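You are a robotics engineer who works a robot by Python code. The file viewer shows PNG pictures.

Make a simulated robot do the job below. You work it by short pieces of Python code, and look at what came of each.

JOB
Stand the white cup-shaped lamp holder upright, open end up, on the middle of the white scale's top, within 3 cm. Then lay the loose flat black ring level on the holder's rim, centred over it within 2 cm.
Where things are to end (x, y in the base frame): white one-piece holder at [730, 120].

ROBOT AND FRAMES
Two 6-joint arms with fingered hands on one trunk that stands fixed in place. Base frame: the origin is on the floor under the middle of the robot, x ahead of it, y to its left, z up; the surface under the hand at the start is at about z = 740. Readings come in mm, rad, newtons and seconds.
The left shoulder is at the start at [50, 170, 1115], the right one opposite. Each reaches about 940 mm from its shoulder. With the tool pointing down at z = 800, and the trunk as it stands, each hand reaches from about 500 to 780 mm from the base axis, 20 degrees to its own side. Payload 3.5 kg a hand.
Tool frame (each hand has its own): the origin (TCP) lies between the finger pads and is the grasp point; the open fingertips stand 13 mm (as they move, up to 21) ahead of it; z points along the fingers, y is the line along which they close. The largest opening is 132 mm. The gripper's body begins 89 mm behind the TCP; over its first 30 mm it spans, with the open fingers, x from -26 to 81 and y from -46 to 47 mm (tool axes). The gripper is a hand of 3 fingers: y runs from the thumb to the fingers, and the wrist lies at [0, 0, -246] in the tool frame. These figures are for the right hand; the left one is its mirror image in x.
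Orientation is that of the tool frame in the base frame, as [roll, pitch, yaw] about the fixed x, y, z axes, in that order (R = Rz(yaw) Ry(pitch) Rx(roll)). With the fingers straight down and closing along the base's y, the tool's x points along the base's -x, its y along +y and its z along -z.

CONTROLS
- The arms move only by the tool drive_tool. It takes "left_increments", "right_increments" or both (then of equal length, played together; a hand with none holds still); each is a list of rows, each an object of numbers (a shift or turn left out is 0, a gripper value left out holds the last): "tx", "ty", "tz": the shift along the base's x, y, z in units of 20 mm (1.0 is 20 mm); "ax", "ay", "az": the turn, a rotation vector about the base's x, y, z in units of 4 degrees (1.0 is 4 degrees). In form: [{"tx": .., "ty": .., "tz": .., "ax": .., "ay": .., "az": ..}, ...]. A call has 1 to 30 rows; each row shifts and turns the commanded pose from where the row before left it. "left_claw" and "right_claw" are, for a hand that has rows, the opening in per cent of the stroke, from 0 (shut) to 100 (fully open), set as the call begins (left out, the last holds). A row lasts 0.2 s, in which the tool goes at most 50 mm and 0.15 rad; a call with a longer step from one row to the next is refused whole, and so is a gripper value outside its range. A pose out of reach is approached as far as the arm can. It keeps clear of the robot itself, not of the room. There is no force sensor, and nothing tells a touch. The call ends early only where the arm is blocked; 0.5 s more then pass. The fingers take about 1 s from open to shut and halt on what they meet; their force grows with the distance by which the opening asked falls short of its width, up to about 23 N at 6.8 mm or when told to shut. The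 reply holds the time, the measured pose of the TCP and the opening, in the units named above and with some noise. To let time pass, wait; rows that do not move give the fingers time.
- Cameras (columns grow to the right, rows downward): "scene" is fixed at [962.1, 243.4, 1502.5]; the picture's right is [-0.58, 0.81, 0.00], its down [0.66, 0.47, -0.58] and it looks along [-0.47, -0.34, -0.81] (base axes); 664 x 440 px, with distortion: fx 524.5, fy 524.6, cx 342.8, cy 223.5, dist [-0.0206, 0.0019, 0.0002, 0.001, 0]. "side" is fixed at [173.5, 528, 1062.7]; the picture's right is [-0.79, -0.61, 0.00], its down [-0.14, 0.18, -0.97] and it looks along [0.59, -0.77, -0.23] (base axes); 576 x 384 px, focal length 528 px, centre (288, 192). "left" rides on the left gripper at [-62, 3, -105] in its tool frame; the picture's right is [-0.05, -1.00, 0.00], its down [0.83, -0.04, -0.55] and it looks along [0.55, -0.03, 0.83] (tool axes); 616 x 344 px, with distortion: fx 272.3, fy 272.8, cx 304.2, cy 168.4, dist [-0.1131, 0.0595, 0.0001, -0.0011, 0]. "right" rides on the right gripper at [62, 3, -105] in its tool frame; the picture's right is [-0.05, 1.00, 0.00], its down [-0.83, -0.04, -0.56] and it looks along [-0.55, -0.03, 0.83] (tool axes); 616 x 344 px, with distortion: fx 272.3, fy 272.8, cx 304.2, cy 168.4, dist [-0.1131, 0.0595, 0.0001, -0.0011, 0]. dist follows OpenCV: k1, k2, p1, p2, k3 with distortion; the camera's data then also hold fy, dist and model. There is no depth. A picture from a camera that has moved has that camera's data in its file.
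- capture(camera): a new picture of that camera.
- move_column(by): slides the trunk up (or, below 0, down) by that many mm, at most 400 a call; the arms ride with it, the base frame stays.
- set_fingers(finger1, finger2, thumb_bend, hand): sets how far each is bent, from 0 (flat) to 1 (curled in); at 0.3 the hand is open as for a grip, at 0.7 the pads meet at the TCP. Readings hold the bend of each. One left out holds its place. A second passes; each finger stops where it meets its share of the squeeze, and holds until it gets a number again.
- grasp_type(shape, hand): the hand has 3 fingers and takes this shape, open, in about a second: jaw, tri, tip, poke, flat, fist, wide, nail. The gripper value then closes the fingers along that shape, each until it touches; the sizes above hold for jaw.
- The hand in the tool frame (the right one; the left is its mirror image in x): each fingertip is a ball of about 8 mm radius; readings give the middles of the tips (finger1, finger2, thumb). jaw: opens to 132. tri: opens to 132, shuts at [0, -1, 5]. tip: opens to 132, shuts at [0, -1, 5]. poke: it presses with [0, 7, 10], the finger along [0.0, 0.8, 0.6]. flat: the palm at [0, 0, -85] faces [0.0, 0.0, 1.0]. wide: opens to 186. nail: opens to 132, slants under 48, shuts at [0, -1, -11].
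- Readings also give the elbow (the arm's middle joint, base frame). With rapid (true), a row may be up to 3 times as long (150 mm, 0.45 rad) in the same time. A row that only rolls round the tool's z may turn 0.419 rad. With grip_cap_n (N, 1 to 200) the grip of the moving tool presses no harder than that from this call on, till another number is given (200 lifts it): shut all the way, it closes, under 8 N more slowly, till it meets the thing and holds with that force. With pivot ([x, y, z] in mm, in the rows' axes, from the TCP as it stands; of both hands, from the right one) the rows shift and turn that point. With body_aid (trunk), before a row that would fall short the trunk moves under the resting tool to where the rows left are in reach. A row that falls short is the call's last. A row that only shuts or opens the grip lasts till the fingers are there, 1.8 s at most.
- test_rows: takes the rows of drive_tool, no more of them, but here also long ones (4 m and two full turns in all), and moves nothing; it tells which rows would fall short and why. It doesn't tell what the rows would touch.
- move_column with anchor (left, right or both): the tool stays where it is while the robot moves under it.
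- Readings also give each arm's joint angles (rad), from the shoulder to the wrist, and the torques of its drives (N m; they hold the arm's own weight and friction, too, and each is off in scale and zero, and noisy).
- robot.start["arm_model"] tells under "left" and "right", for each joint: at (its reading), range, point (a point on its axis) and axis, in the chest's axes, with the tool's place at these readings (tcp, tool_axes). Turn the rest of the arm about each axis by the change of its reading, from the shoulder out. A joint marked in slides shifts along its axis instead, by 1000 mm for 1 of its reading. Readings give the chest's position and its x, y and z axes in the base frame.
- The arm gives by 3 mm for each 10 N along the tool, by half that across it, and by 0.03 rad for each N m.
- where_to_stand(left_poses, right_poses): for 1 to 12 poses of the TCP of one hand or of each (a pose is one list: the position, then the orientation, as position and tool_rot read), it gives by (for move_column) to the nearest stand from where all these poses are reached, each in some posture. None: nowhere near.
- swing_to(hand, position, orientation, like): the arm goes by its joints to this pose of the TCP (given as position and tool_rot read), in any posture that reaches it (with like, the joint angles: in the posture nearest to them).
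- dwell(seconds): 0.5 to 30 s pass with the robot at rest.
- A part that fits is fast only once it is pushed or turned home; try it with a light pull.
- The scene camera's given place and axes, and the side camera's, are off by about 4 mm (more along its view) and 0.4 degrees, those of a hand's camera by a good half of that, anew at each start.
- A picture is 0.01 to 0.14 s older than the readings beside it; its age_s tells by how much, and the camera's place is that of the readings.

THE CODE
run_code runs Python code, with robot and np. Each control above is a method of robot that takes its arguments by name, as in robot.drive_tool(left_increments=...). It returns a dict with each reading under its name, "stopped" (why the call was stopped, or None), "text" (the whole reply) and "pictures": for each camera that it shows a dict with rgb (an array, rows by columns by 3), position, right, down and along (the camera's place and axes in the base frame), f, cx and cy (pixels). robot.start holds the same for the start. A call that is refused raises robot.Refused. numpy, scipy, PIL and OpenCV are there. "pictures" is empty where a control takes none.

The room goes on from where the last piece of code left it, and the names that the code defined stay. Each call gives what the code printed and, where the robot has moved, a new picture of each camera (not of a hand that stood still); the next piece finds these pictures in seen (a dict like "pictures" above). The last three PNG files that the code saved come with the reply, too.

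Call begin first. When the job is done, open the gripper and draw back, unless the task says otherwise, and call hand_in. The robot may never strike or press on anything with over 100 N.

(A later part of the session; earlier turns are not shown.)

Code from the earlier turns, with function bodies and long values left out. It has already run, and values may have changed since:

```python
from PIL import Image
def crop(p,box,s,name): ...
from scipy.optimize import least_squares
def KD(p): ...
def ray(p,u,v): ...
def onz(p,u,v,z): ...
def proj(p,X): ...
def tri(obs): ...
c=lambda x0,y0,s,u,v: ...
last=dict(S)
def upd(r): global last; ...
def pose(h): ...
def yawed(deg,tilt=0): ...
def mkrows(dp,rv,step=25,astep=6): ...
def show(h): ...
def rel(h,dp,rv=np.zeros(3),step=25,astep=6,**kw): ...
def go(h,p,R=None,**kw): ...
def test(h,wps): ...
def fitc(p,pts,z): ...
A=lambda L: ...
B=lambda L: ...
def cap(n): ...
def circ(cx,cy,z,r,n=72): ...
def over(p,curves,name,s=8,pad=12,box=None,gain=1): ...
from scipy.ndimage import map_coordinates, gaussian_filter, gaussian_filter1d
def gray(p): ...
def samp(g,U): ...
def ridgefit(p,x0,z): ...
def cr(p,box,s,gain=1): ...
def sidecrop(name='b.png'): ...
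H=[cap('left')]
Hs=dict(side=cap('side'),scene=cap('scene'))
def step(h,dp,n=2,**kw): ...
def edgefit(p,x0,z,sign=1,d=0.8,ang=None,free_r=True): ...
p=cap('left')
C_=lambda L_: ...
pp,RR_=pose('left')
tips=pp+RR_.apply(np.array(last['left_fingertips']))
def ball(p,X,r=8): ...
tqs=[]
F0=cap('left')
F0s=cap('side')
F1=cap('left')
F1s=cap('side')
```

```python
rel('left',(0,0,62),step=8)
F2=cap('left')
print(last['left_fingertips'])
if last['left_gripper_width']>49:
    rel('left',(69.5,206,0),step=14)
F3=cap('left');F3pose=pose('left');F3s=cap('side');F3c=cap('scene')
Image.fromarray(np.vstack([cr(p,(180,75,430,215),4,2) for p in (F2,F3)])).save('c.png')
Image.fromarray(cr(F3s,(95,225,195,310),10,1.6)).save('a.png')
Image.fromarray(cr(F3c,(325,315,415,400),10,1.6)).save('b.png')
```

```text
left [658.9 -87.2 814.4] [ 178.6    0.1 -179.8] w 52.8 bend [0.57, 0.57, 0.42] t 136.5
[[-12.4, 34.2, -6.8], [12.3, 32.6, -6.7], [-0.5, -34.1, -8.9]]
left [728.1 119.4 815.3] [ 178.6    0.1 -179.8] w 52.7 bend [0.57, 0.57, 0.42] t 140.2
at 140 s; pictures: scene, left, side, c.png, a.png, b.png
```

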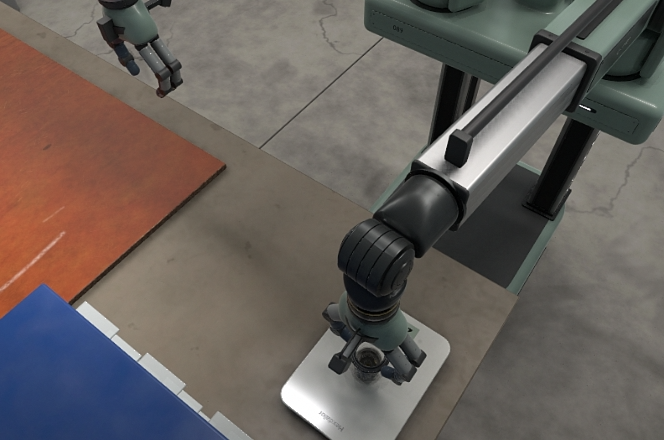

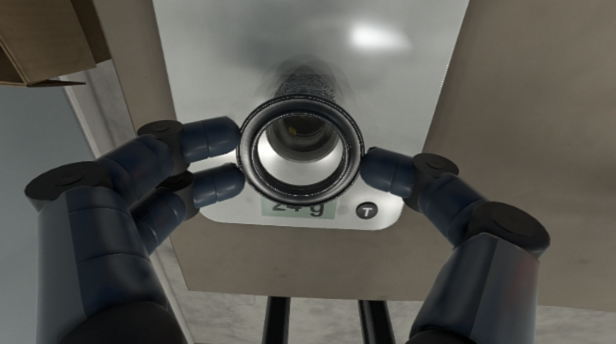

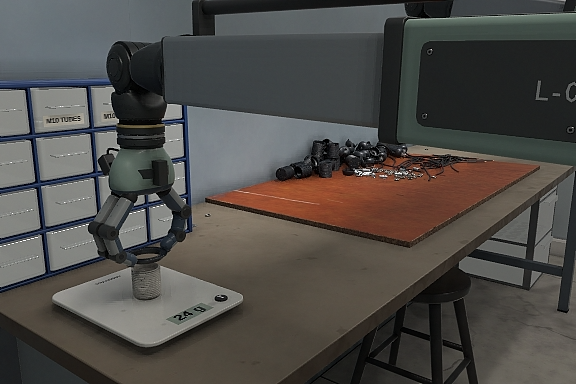

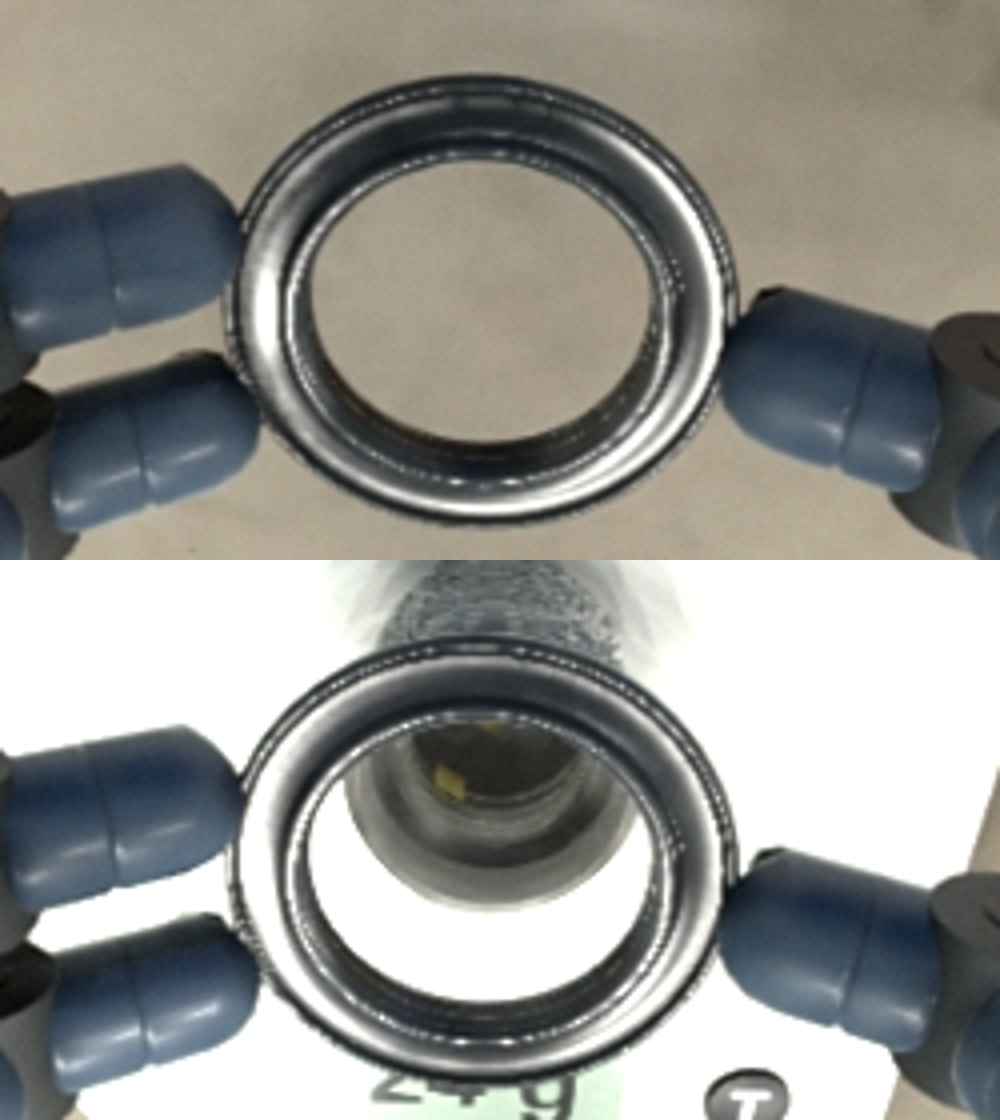

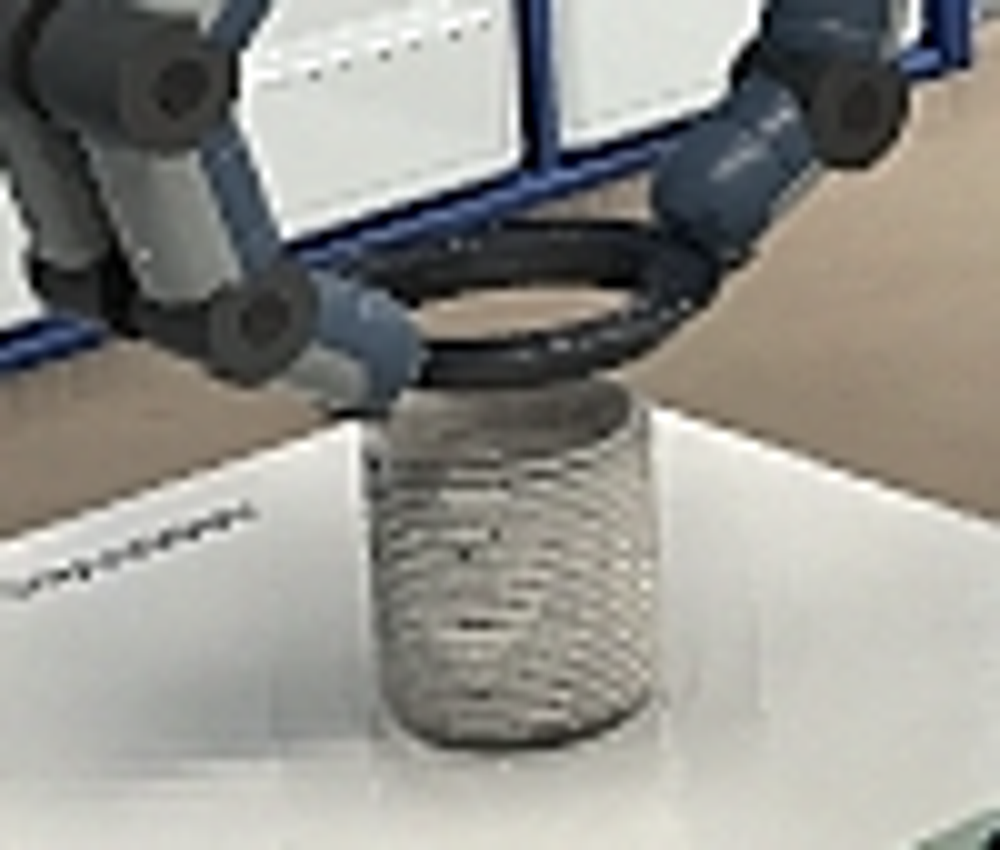

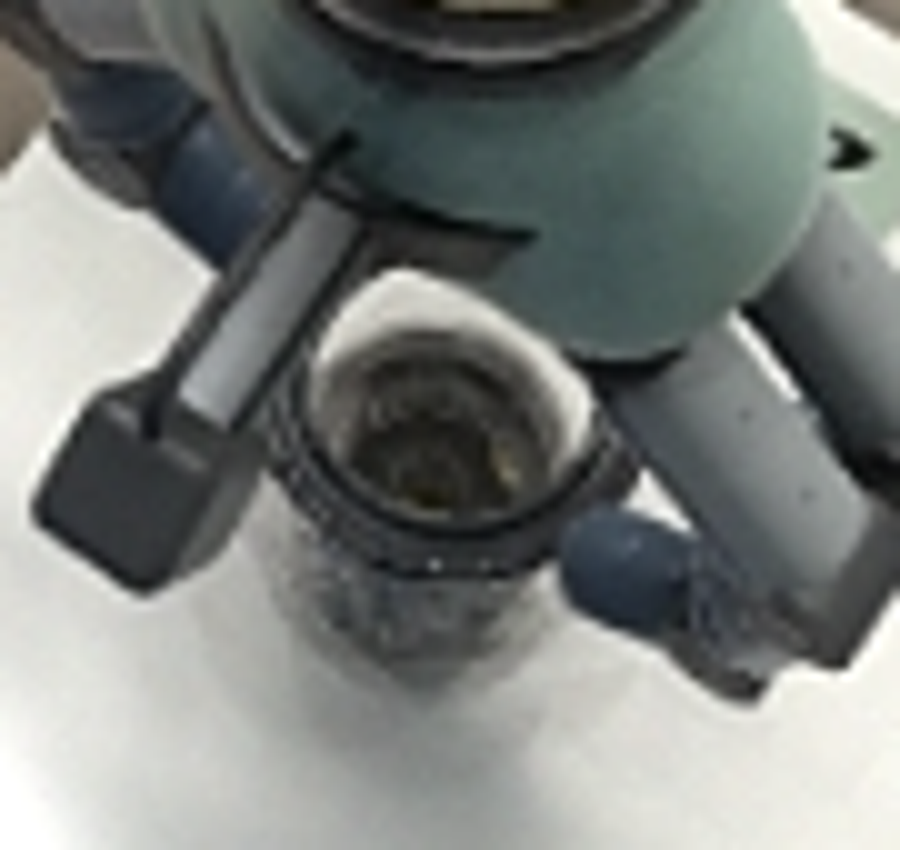

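```python
def edgepts(p,q,z,angs,sign,w=2.0,ch=None):
    # radial search for the strongest edge; returns 2D points on plane z
    g=gaussian_filter(gray(p),0.5);out=[]
    rs=np.arange(-w,w+.01,.1)
    for a in np.radians(angs):
        X=np.stack([q[0]+(q[2]+rs)*np.cos(a),q[1]+(q[2]+rs)*np.sin(a),z+0*rs],1)
        v=samp(g,proj(p,X));d=sign*np.gradient(v);i=np.argmax(d)
        if 0<i<len(rs)-1: out.append(X[i,:2])
    return np.array(out)
def fitpts(X,r=None):
    if r is None:
        f=least_squares(lambda q:np.linalg.norm(X-q[:2],axis=1)-q[2],[*X.mean(0),20],loss='soft_l1',f_scale=.2);return f.x,np.std(f.fun).round(2)
    f=least_squares(lambda q:np.linalg.norm(X-q,axis=1)-r,X.mean(0)+[10,0],loss='soft_l1',f_scale=.2);return np.r_[f.x,r],np.std(f.fun).round(2)
for nm,p in (('F2',F2),('F3',F3)):
    tcpz=p['position'][2]-F0['position'][2]
    zb=740+tcpz
    c0=p['position'][:2]-F0['position'][:2]+[660.5,-87]
    angs=np.arange(100,261,4) if nm=='F2' else np.r_[np.arange(105,261,4)]
    q=np.r_[c0,19.2]
    for it in range(3):
        X=edgepts(p,q,zb,angs,-1,w=3 if it==0 else 1.2);q,e=fitpts(X)
    print(nm,'zb',zb,q,e,'rel cam',q[:2]-p['position'][:2])
qr=q;zb3=zb
q=np.array([729.3,119.7,19.3])
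for it in range(3):
    X=edgepts(F3,q,795,np.arange(105,256,4),1,w=2.5 if it==0 else 1.2);q,e=fitpts(X)
print('rim',q,e)
over(F3,[circ(*qr[:2],zb3,qr[2]),circ(*qr[:2],zb3+7,qr[2]),circ(*qr[:2],zb3+5,28.4),circ(*q[:2],795,q[2])],'a.png',s=7,gain=1.2)
for p in H[:2]:
    q=np.array([729.3,119.7,19.3])
    for it in range(3):
        X=edgepts(p,q,795,np.arange(105,256,4),1,w=2.5 if it==0 else 1.2);q,e=fitpts(X)
    print('rim H',q,e)
```

```text
F2 zb 812.7 [660.43 -85.19  19.09] 0.06 rel cam [-61.37   1.31]
F3 zb 813.8 [729.05 121.08  19.13] 0.05 rel cam [-61.35   1.08]
rim [729.69 120.33  18.98] 0.07
a.png (221, 80, 378, 219) 7
rim H [728.5  120.05  17.24] 0.02
rim H [731.55 120.3   18.65] 0.28
at 140 s; pictures: a.png
```

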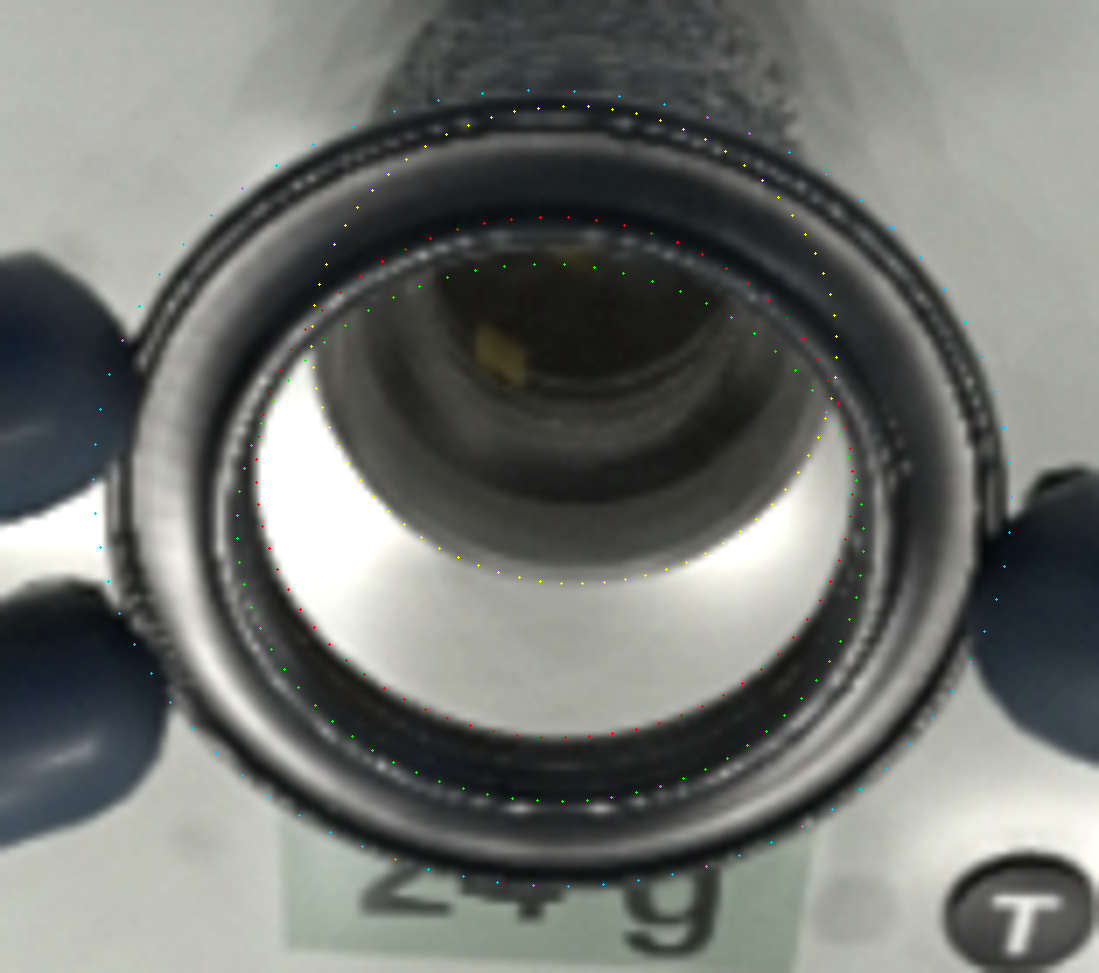

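```python
def meas(name='a.png',angs=np.arange(110,251,4),zr=795):
    p=cap('left')
    zb=740+p['position'][2]-F0['position'][2]
    qr=np.r_[p['position'][:2]+[-61.35,1.1],19.1]
    for it in range(3):
        X=edgepts(p,qr,zb,angs,-1,w=1.0);qr,e=fitpts(X)
    q=np.array([729.5,120.2,19.0])
    for it in range(3):
        X=edgepts(p,q,zr,angs,1,w=1.8 if it==0 else 0.9);q,e2=fitpts(X)
    print('gap',round(zb-zr,1),'ring',qr,e,'rim',q,e2,'move',q[:2]-qr[:2])
    over(p,[circ(*qr[:2],zb,qr[2]),circ(*q[:2],zr,q[2])],name,s=8,gain=1.3,box=(225,85,380,255))
    return p,qr,q
step('left',(0.6,-0.7,-6),n=2)
m1=meas('l0.png')
step('left',(0,0,-6),n=2)
m2=meas('l1.png')
Image.fromarray(cr(cap('side'),(100,235,225,330),9,1.6)).save('b.png')
```

```text
[728.  118.6 808. ] [ 178.6    0.1 -179.8] tq [0.73, 15.97, 1.1, 0.38, 0.04, -0.04, -0.02] w 52.1 [-11.4  32.4  -8.7  12.3  32.6  -6.7  -0.5 -34.1  -8.9] 141.1
gap 12.1 ring [730.67 120.33  19.51] 0.07 rim [729.3  119.99  18.89] 0.03 move [-1.37 -0.34]
l0.png (225, 85, 380, 255) 8
[729.5 117.3 801.9] [ 178.6    0.1 -179.8] tq [0.65, 15.51, 0.76, -0.43, 0.09, 0.05, -0.01] w 52.1 [-11.4  32.4  -8.7  12.3  32.6  -6.7  -0.5 -34.1  -8.9] 141.8
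gap 4.9 ring [731.24 119.78  19.51] 0.07 rim [729.96 119.93  18.8 ] 0.05 move [-1.28  0.15]
l1.png (225, 85, 380, 255) 8
at 142 s; pictures: scene, left, side, l0.png, l1.png, b.png
```

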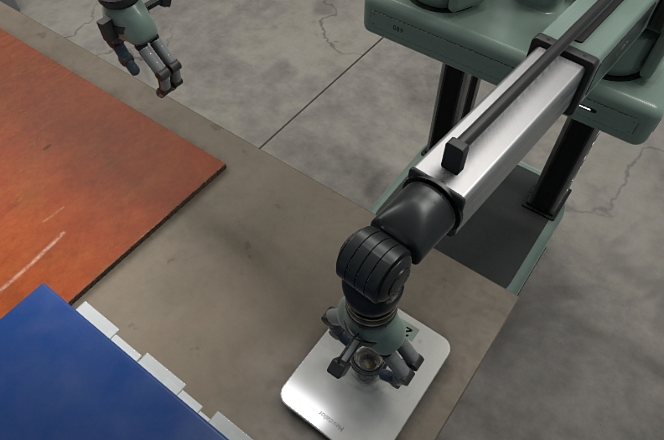

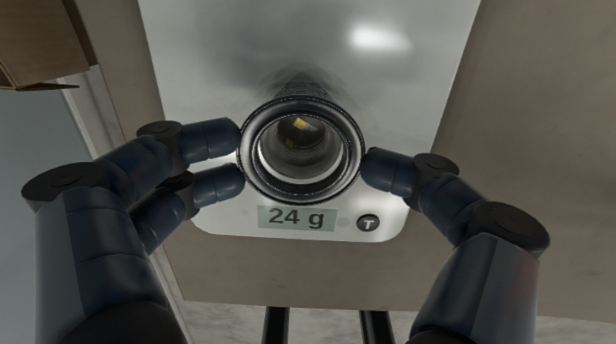

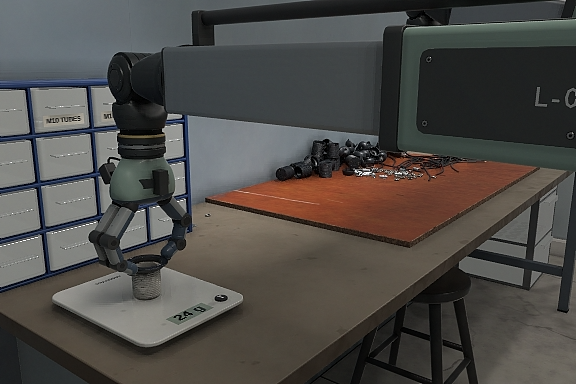

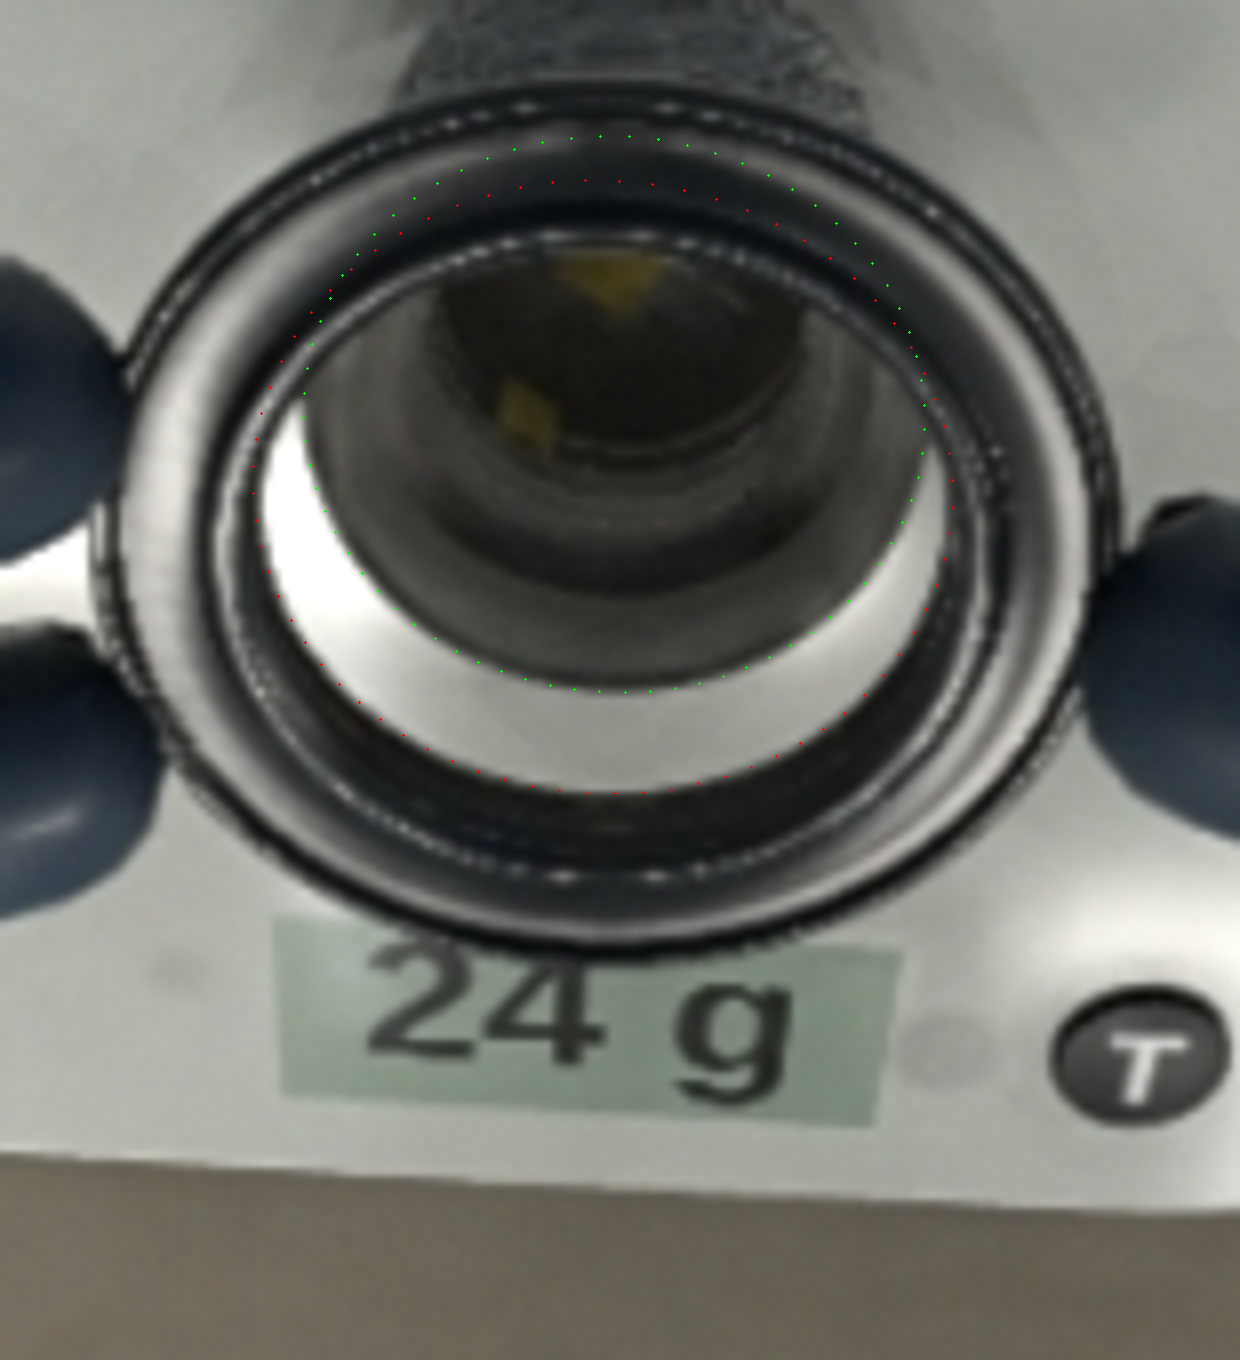

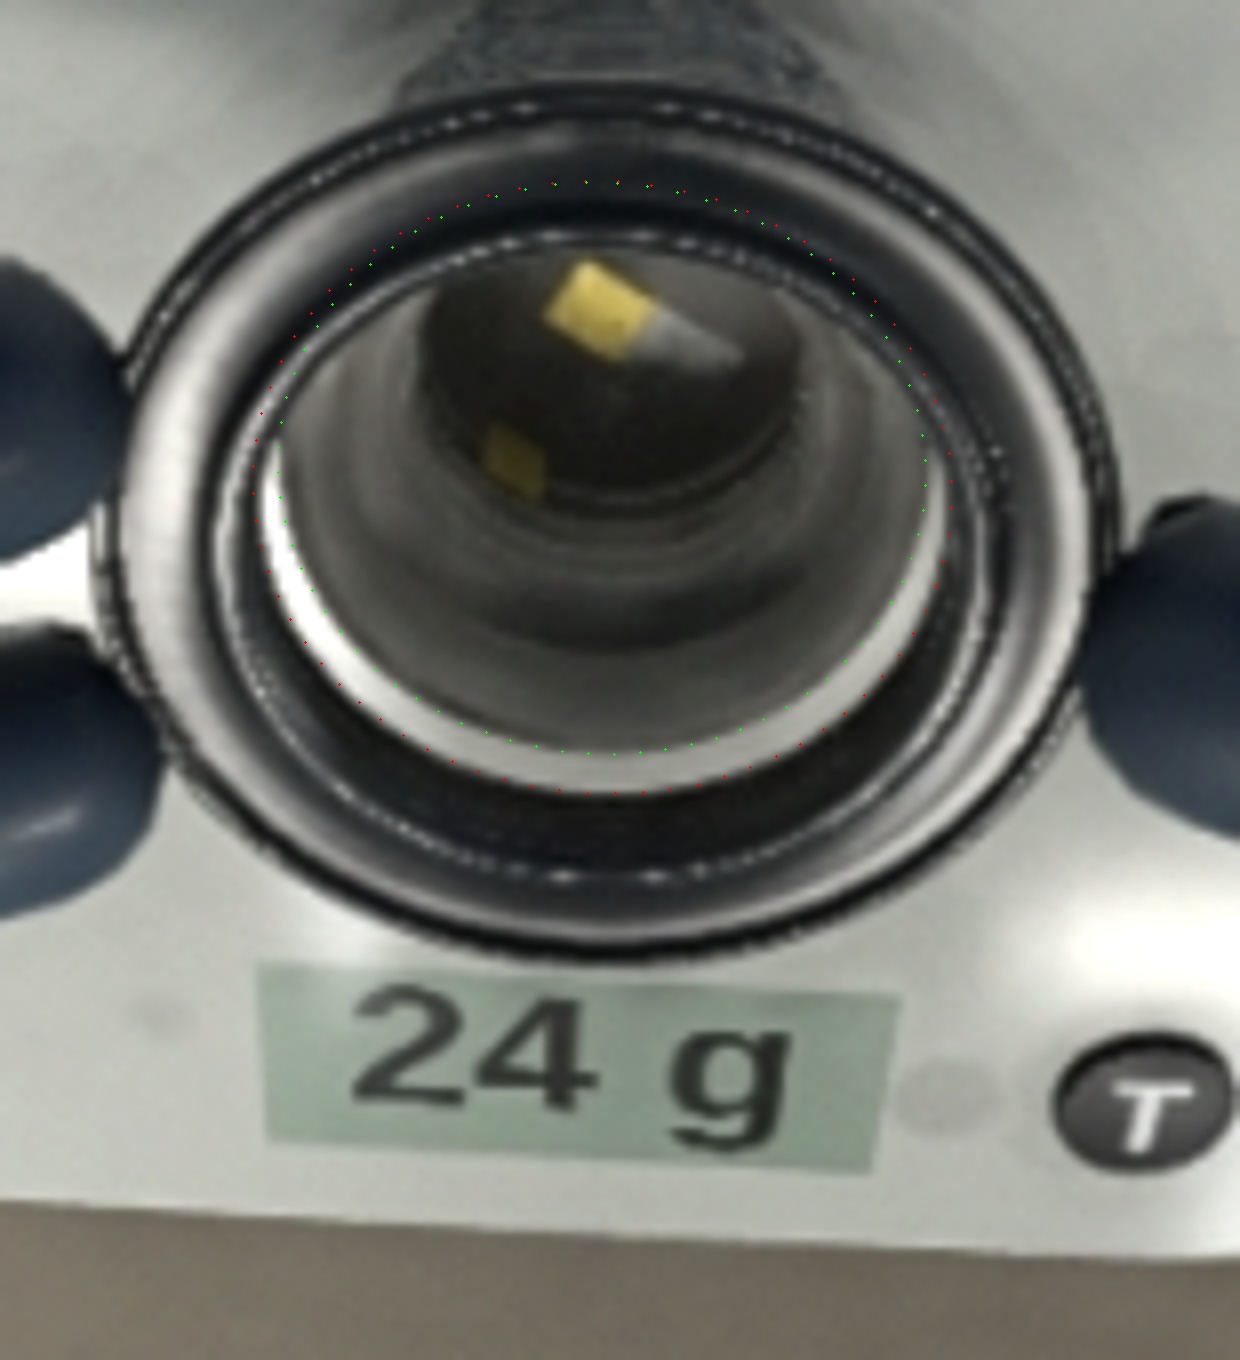

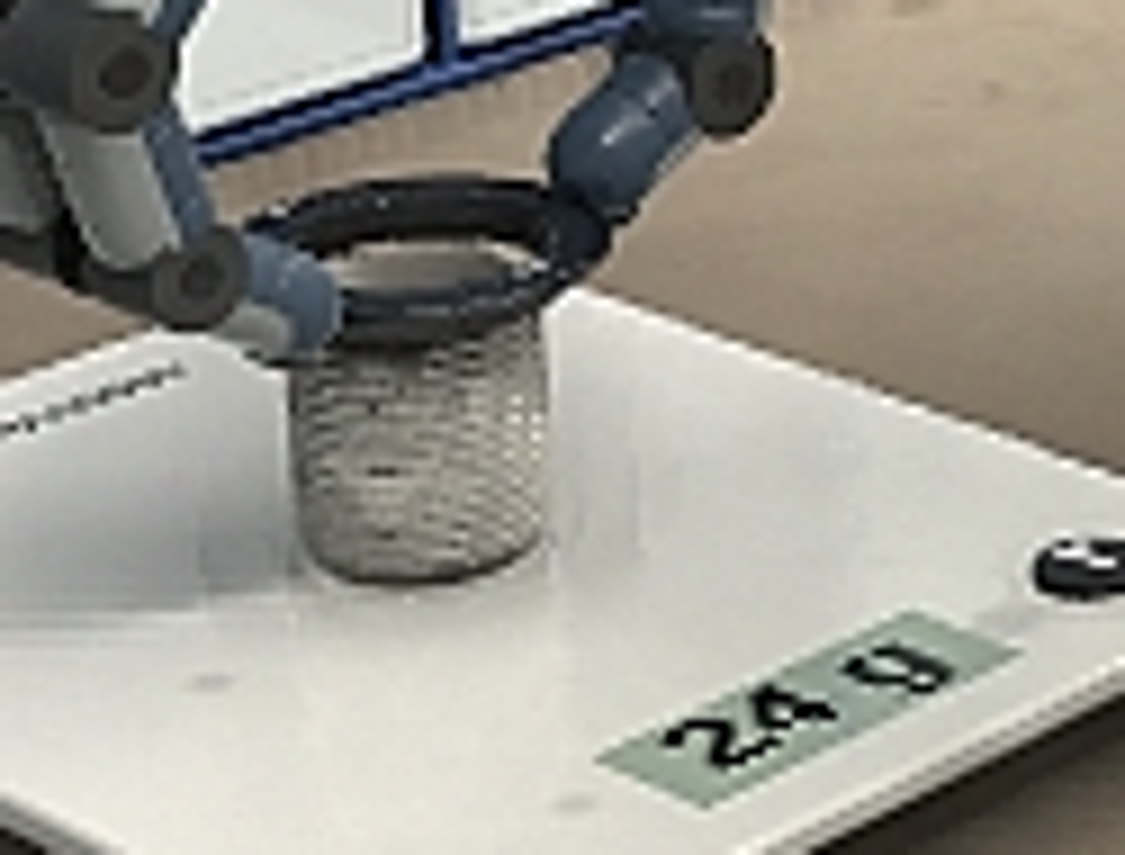

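```python
frames=[]
def snap():
    p=cap('left');s=cap('side');frames.append((p,s));return np.hstack([cr(p,(225,85,385,245),4,1.4),cr(s,(105,240,215,331),7,1.6)[:640] if False else np.array(Image.fromarray(cr(s,(105,240,215,330),7,1.6)).resize((782,640)))])
step('left',(-0.3,0.1,-2),n=2);a=snap()
step('left',(0,0,-1.5),n=2);b=snap()
Image.fromarray(np.vstack([a,b])).save('a.png')
```

```text
[729.  119.1 801.2] [ 178.6    0.1 -179.8] tq [1.07, 13.89, 1.1, -0.76, 0.06, 0.0, -0.04] w 51.9 [-11.4  32.4  -8.7  11.7  33.   -7.9   0.1 -32.6 -10.4] 142.3
[728.8 119.3 800.3] [ 178.6    0.1 -179.8] tq [0.58, 12.82, 0.55, -0.58, 0.05, -0.13, 0.01] w 51.3 [-12.2  33.3  -9.3  11.7  33.   -7.9   0.1 -32.6 -10.4] 142.9
at 143 s; pictures: scene, side, a.png
```

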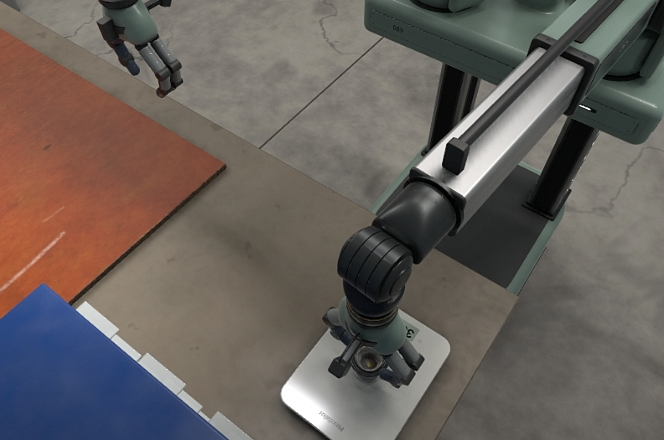

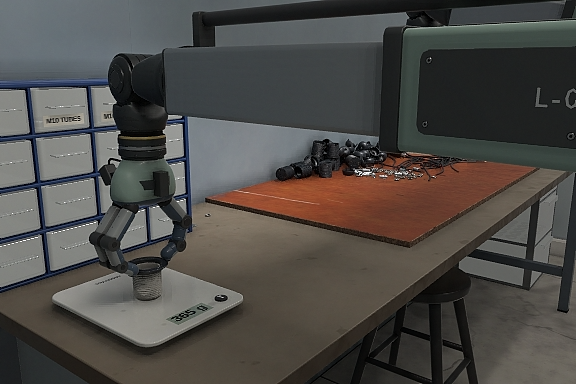

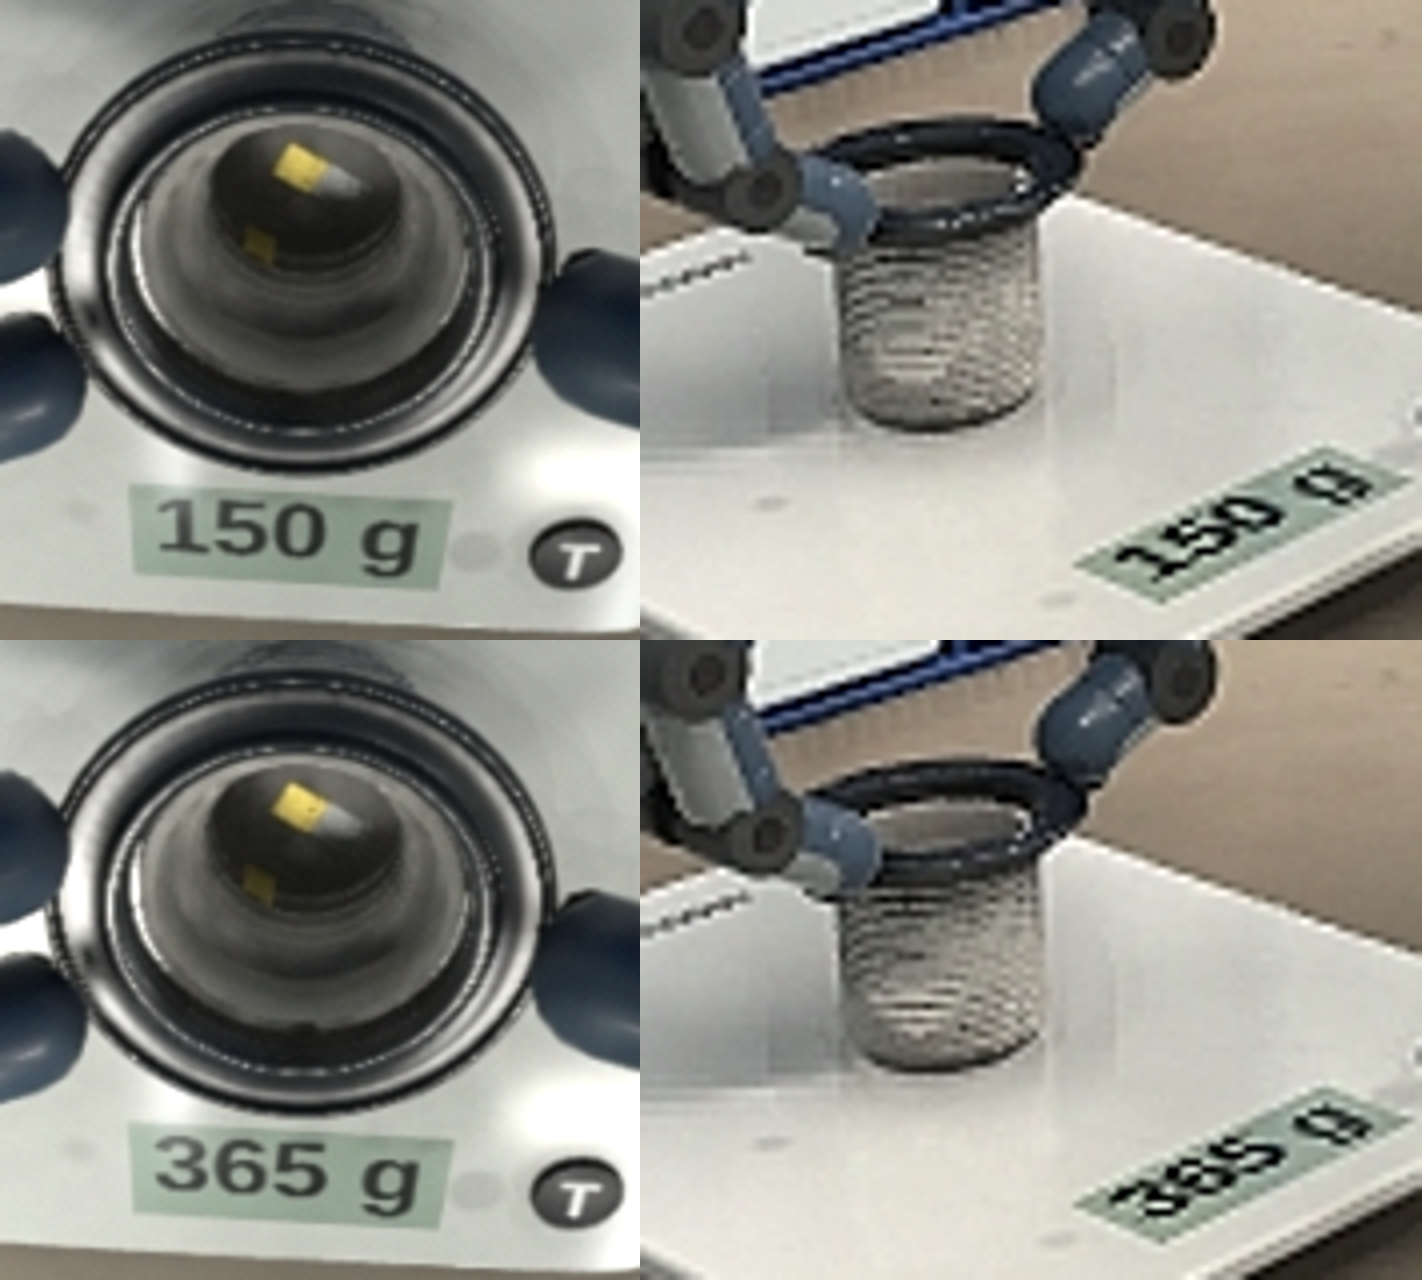

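```python
step('left',(0,0,1.5),n=3)
p=cap('left');s=cap('side');sc2=cap('scene')
Image.fromarray(cr(p,(230,85,375,240),8,1.6)).save('a.png')
Image.fromarray(np.hstack([cr(x,(115,245,180,310),10,1.6) for x in (Hs['side'],s)])).save('b.png')
Image.fromarray(np.hstack([cr(x,(340,330,400,390),10,1.6) for x in (Hs['scene'],sc2)])).save('c.png')
```

```text
[729.2 119.4 800.2] [ 178.5    0.1 -179.8] tq [0.48, 14.0, 1.2, -0.16, 0.16, 0.0, -0.01] w 51.5 [-12.2  33.3  -9.3  11.8  32.   -7.9   0.1 -32.6 -10.4] 143.8
at 144 s; pictures: scene, side, a.png, b.png, c.png
```

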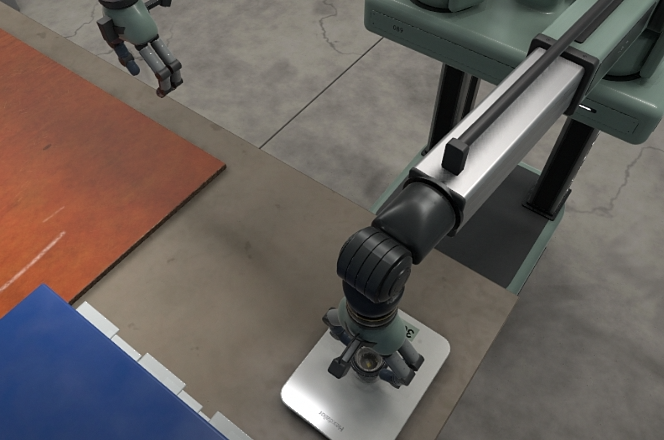

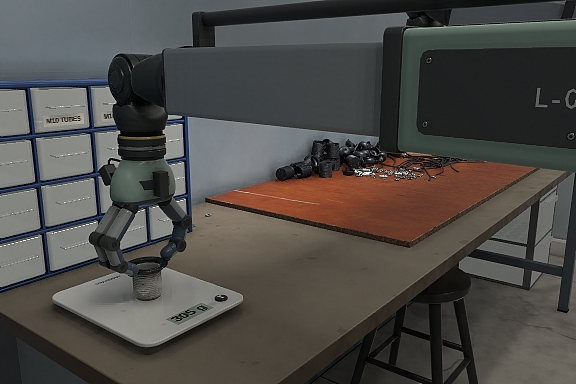

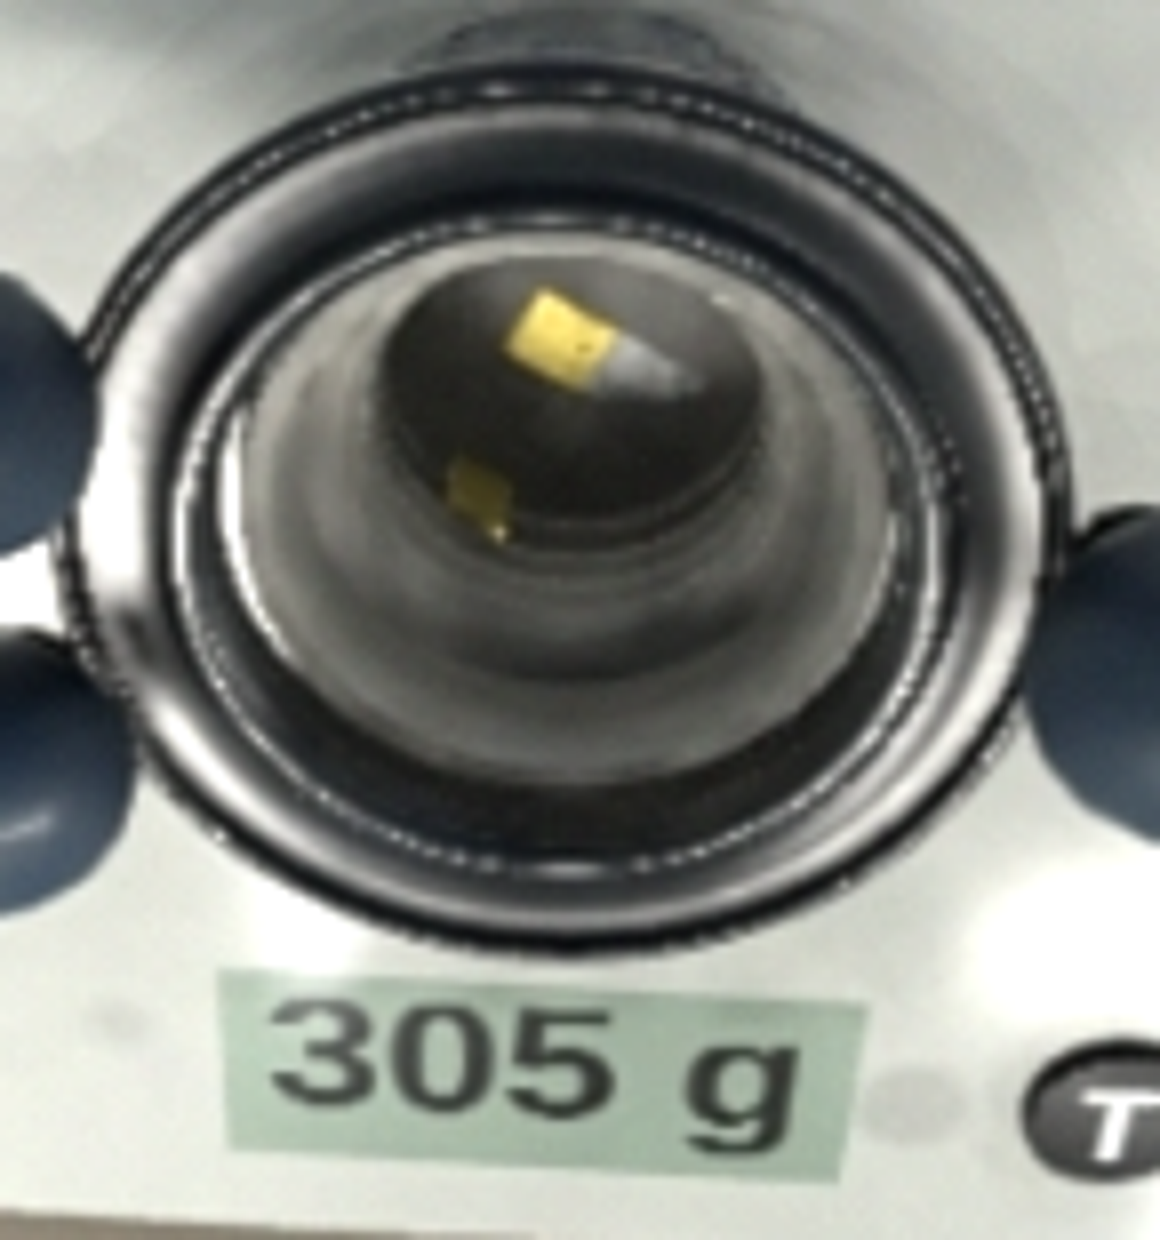

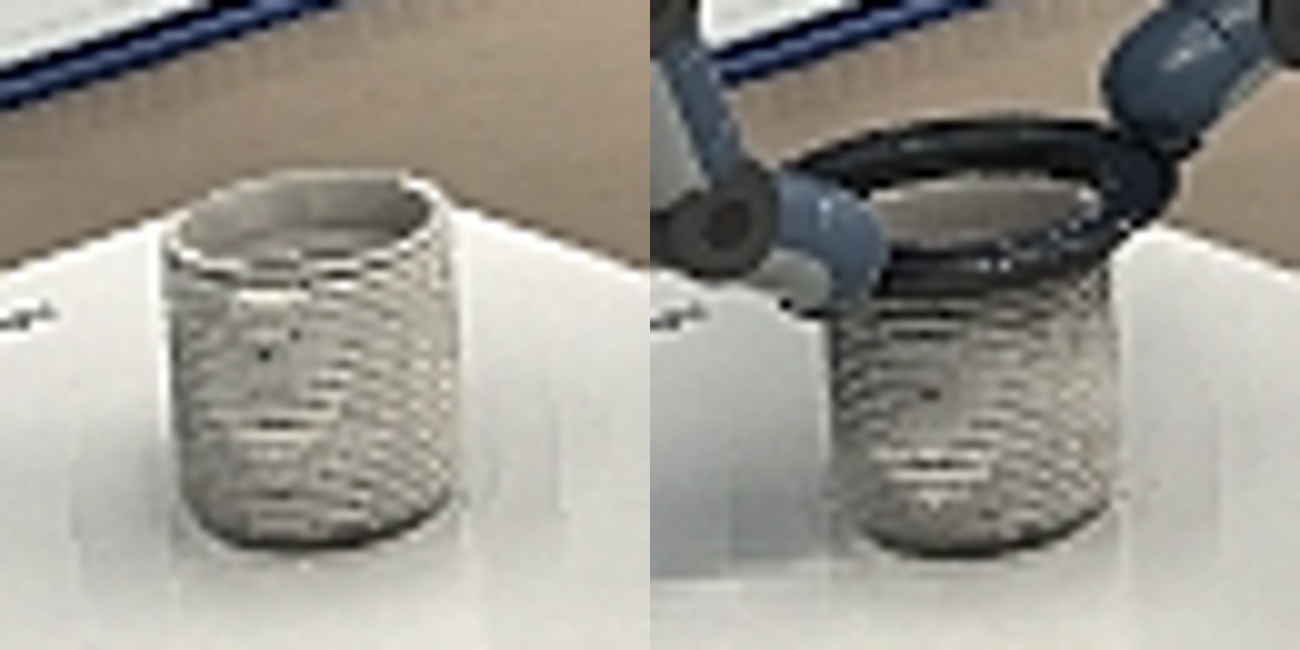

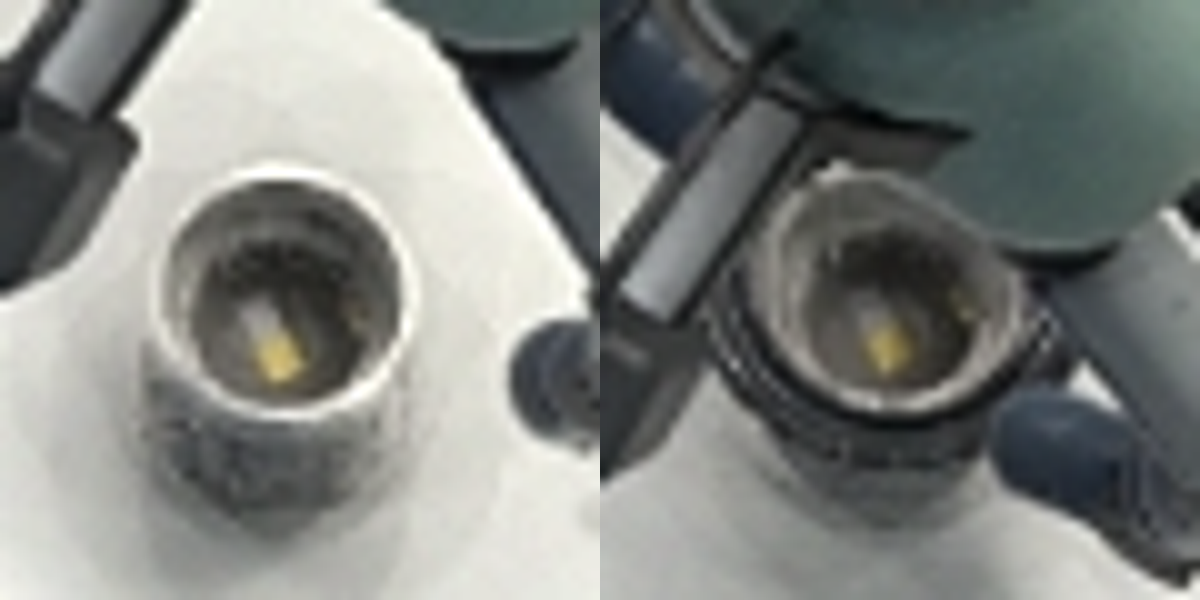

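```python
step('left',(0,0,2),n=3);a=snap()
step('left',(0,0,2),n=3);b=snap()
Image.fromarray(np.vstack([a,b])).save('a.png')
m3=meas('l1.png')
```

```text
[729.2 118.4 801.6] [ 178.6    0.1 -179.8] tq [0.57, 15.23, 1.07, -0.26, -0.06, 0.03, -0.04] w 50.4 [-12.   31.3  -8.5  12.1  32.1  -9.6  -0.3 -31.3 -10.8] 144.6
[727.  118.4 803.4] [ 178.6    0.1 -179.8] tq [0.7, 16.59, 1.17, 0.22, 0.06, -0.06, 0.01] w 50.5 [-12.   31.3  -8.5  12.1  32.1  -9.6  -0.3 -31.3 -10.8] 145.3
gap 7.2 ring [729.26 123.47  15.79] 0.26 rim [732.68 119.91  20.46] 0.35 move [ 3.42 -3.56]
l1.png (225, 85, 380, 255) 8
at 145 s; pictures: scene, left, side, a.png, l1.png
```

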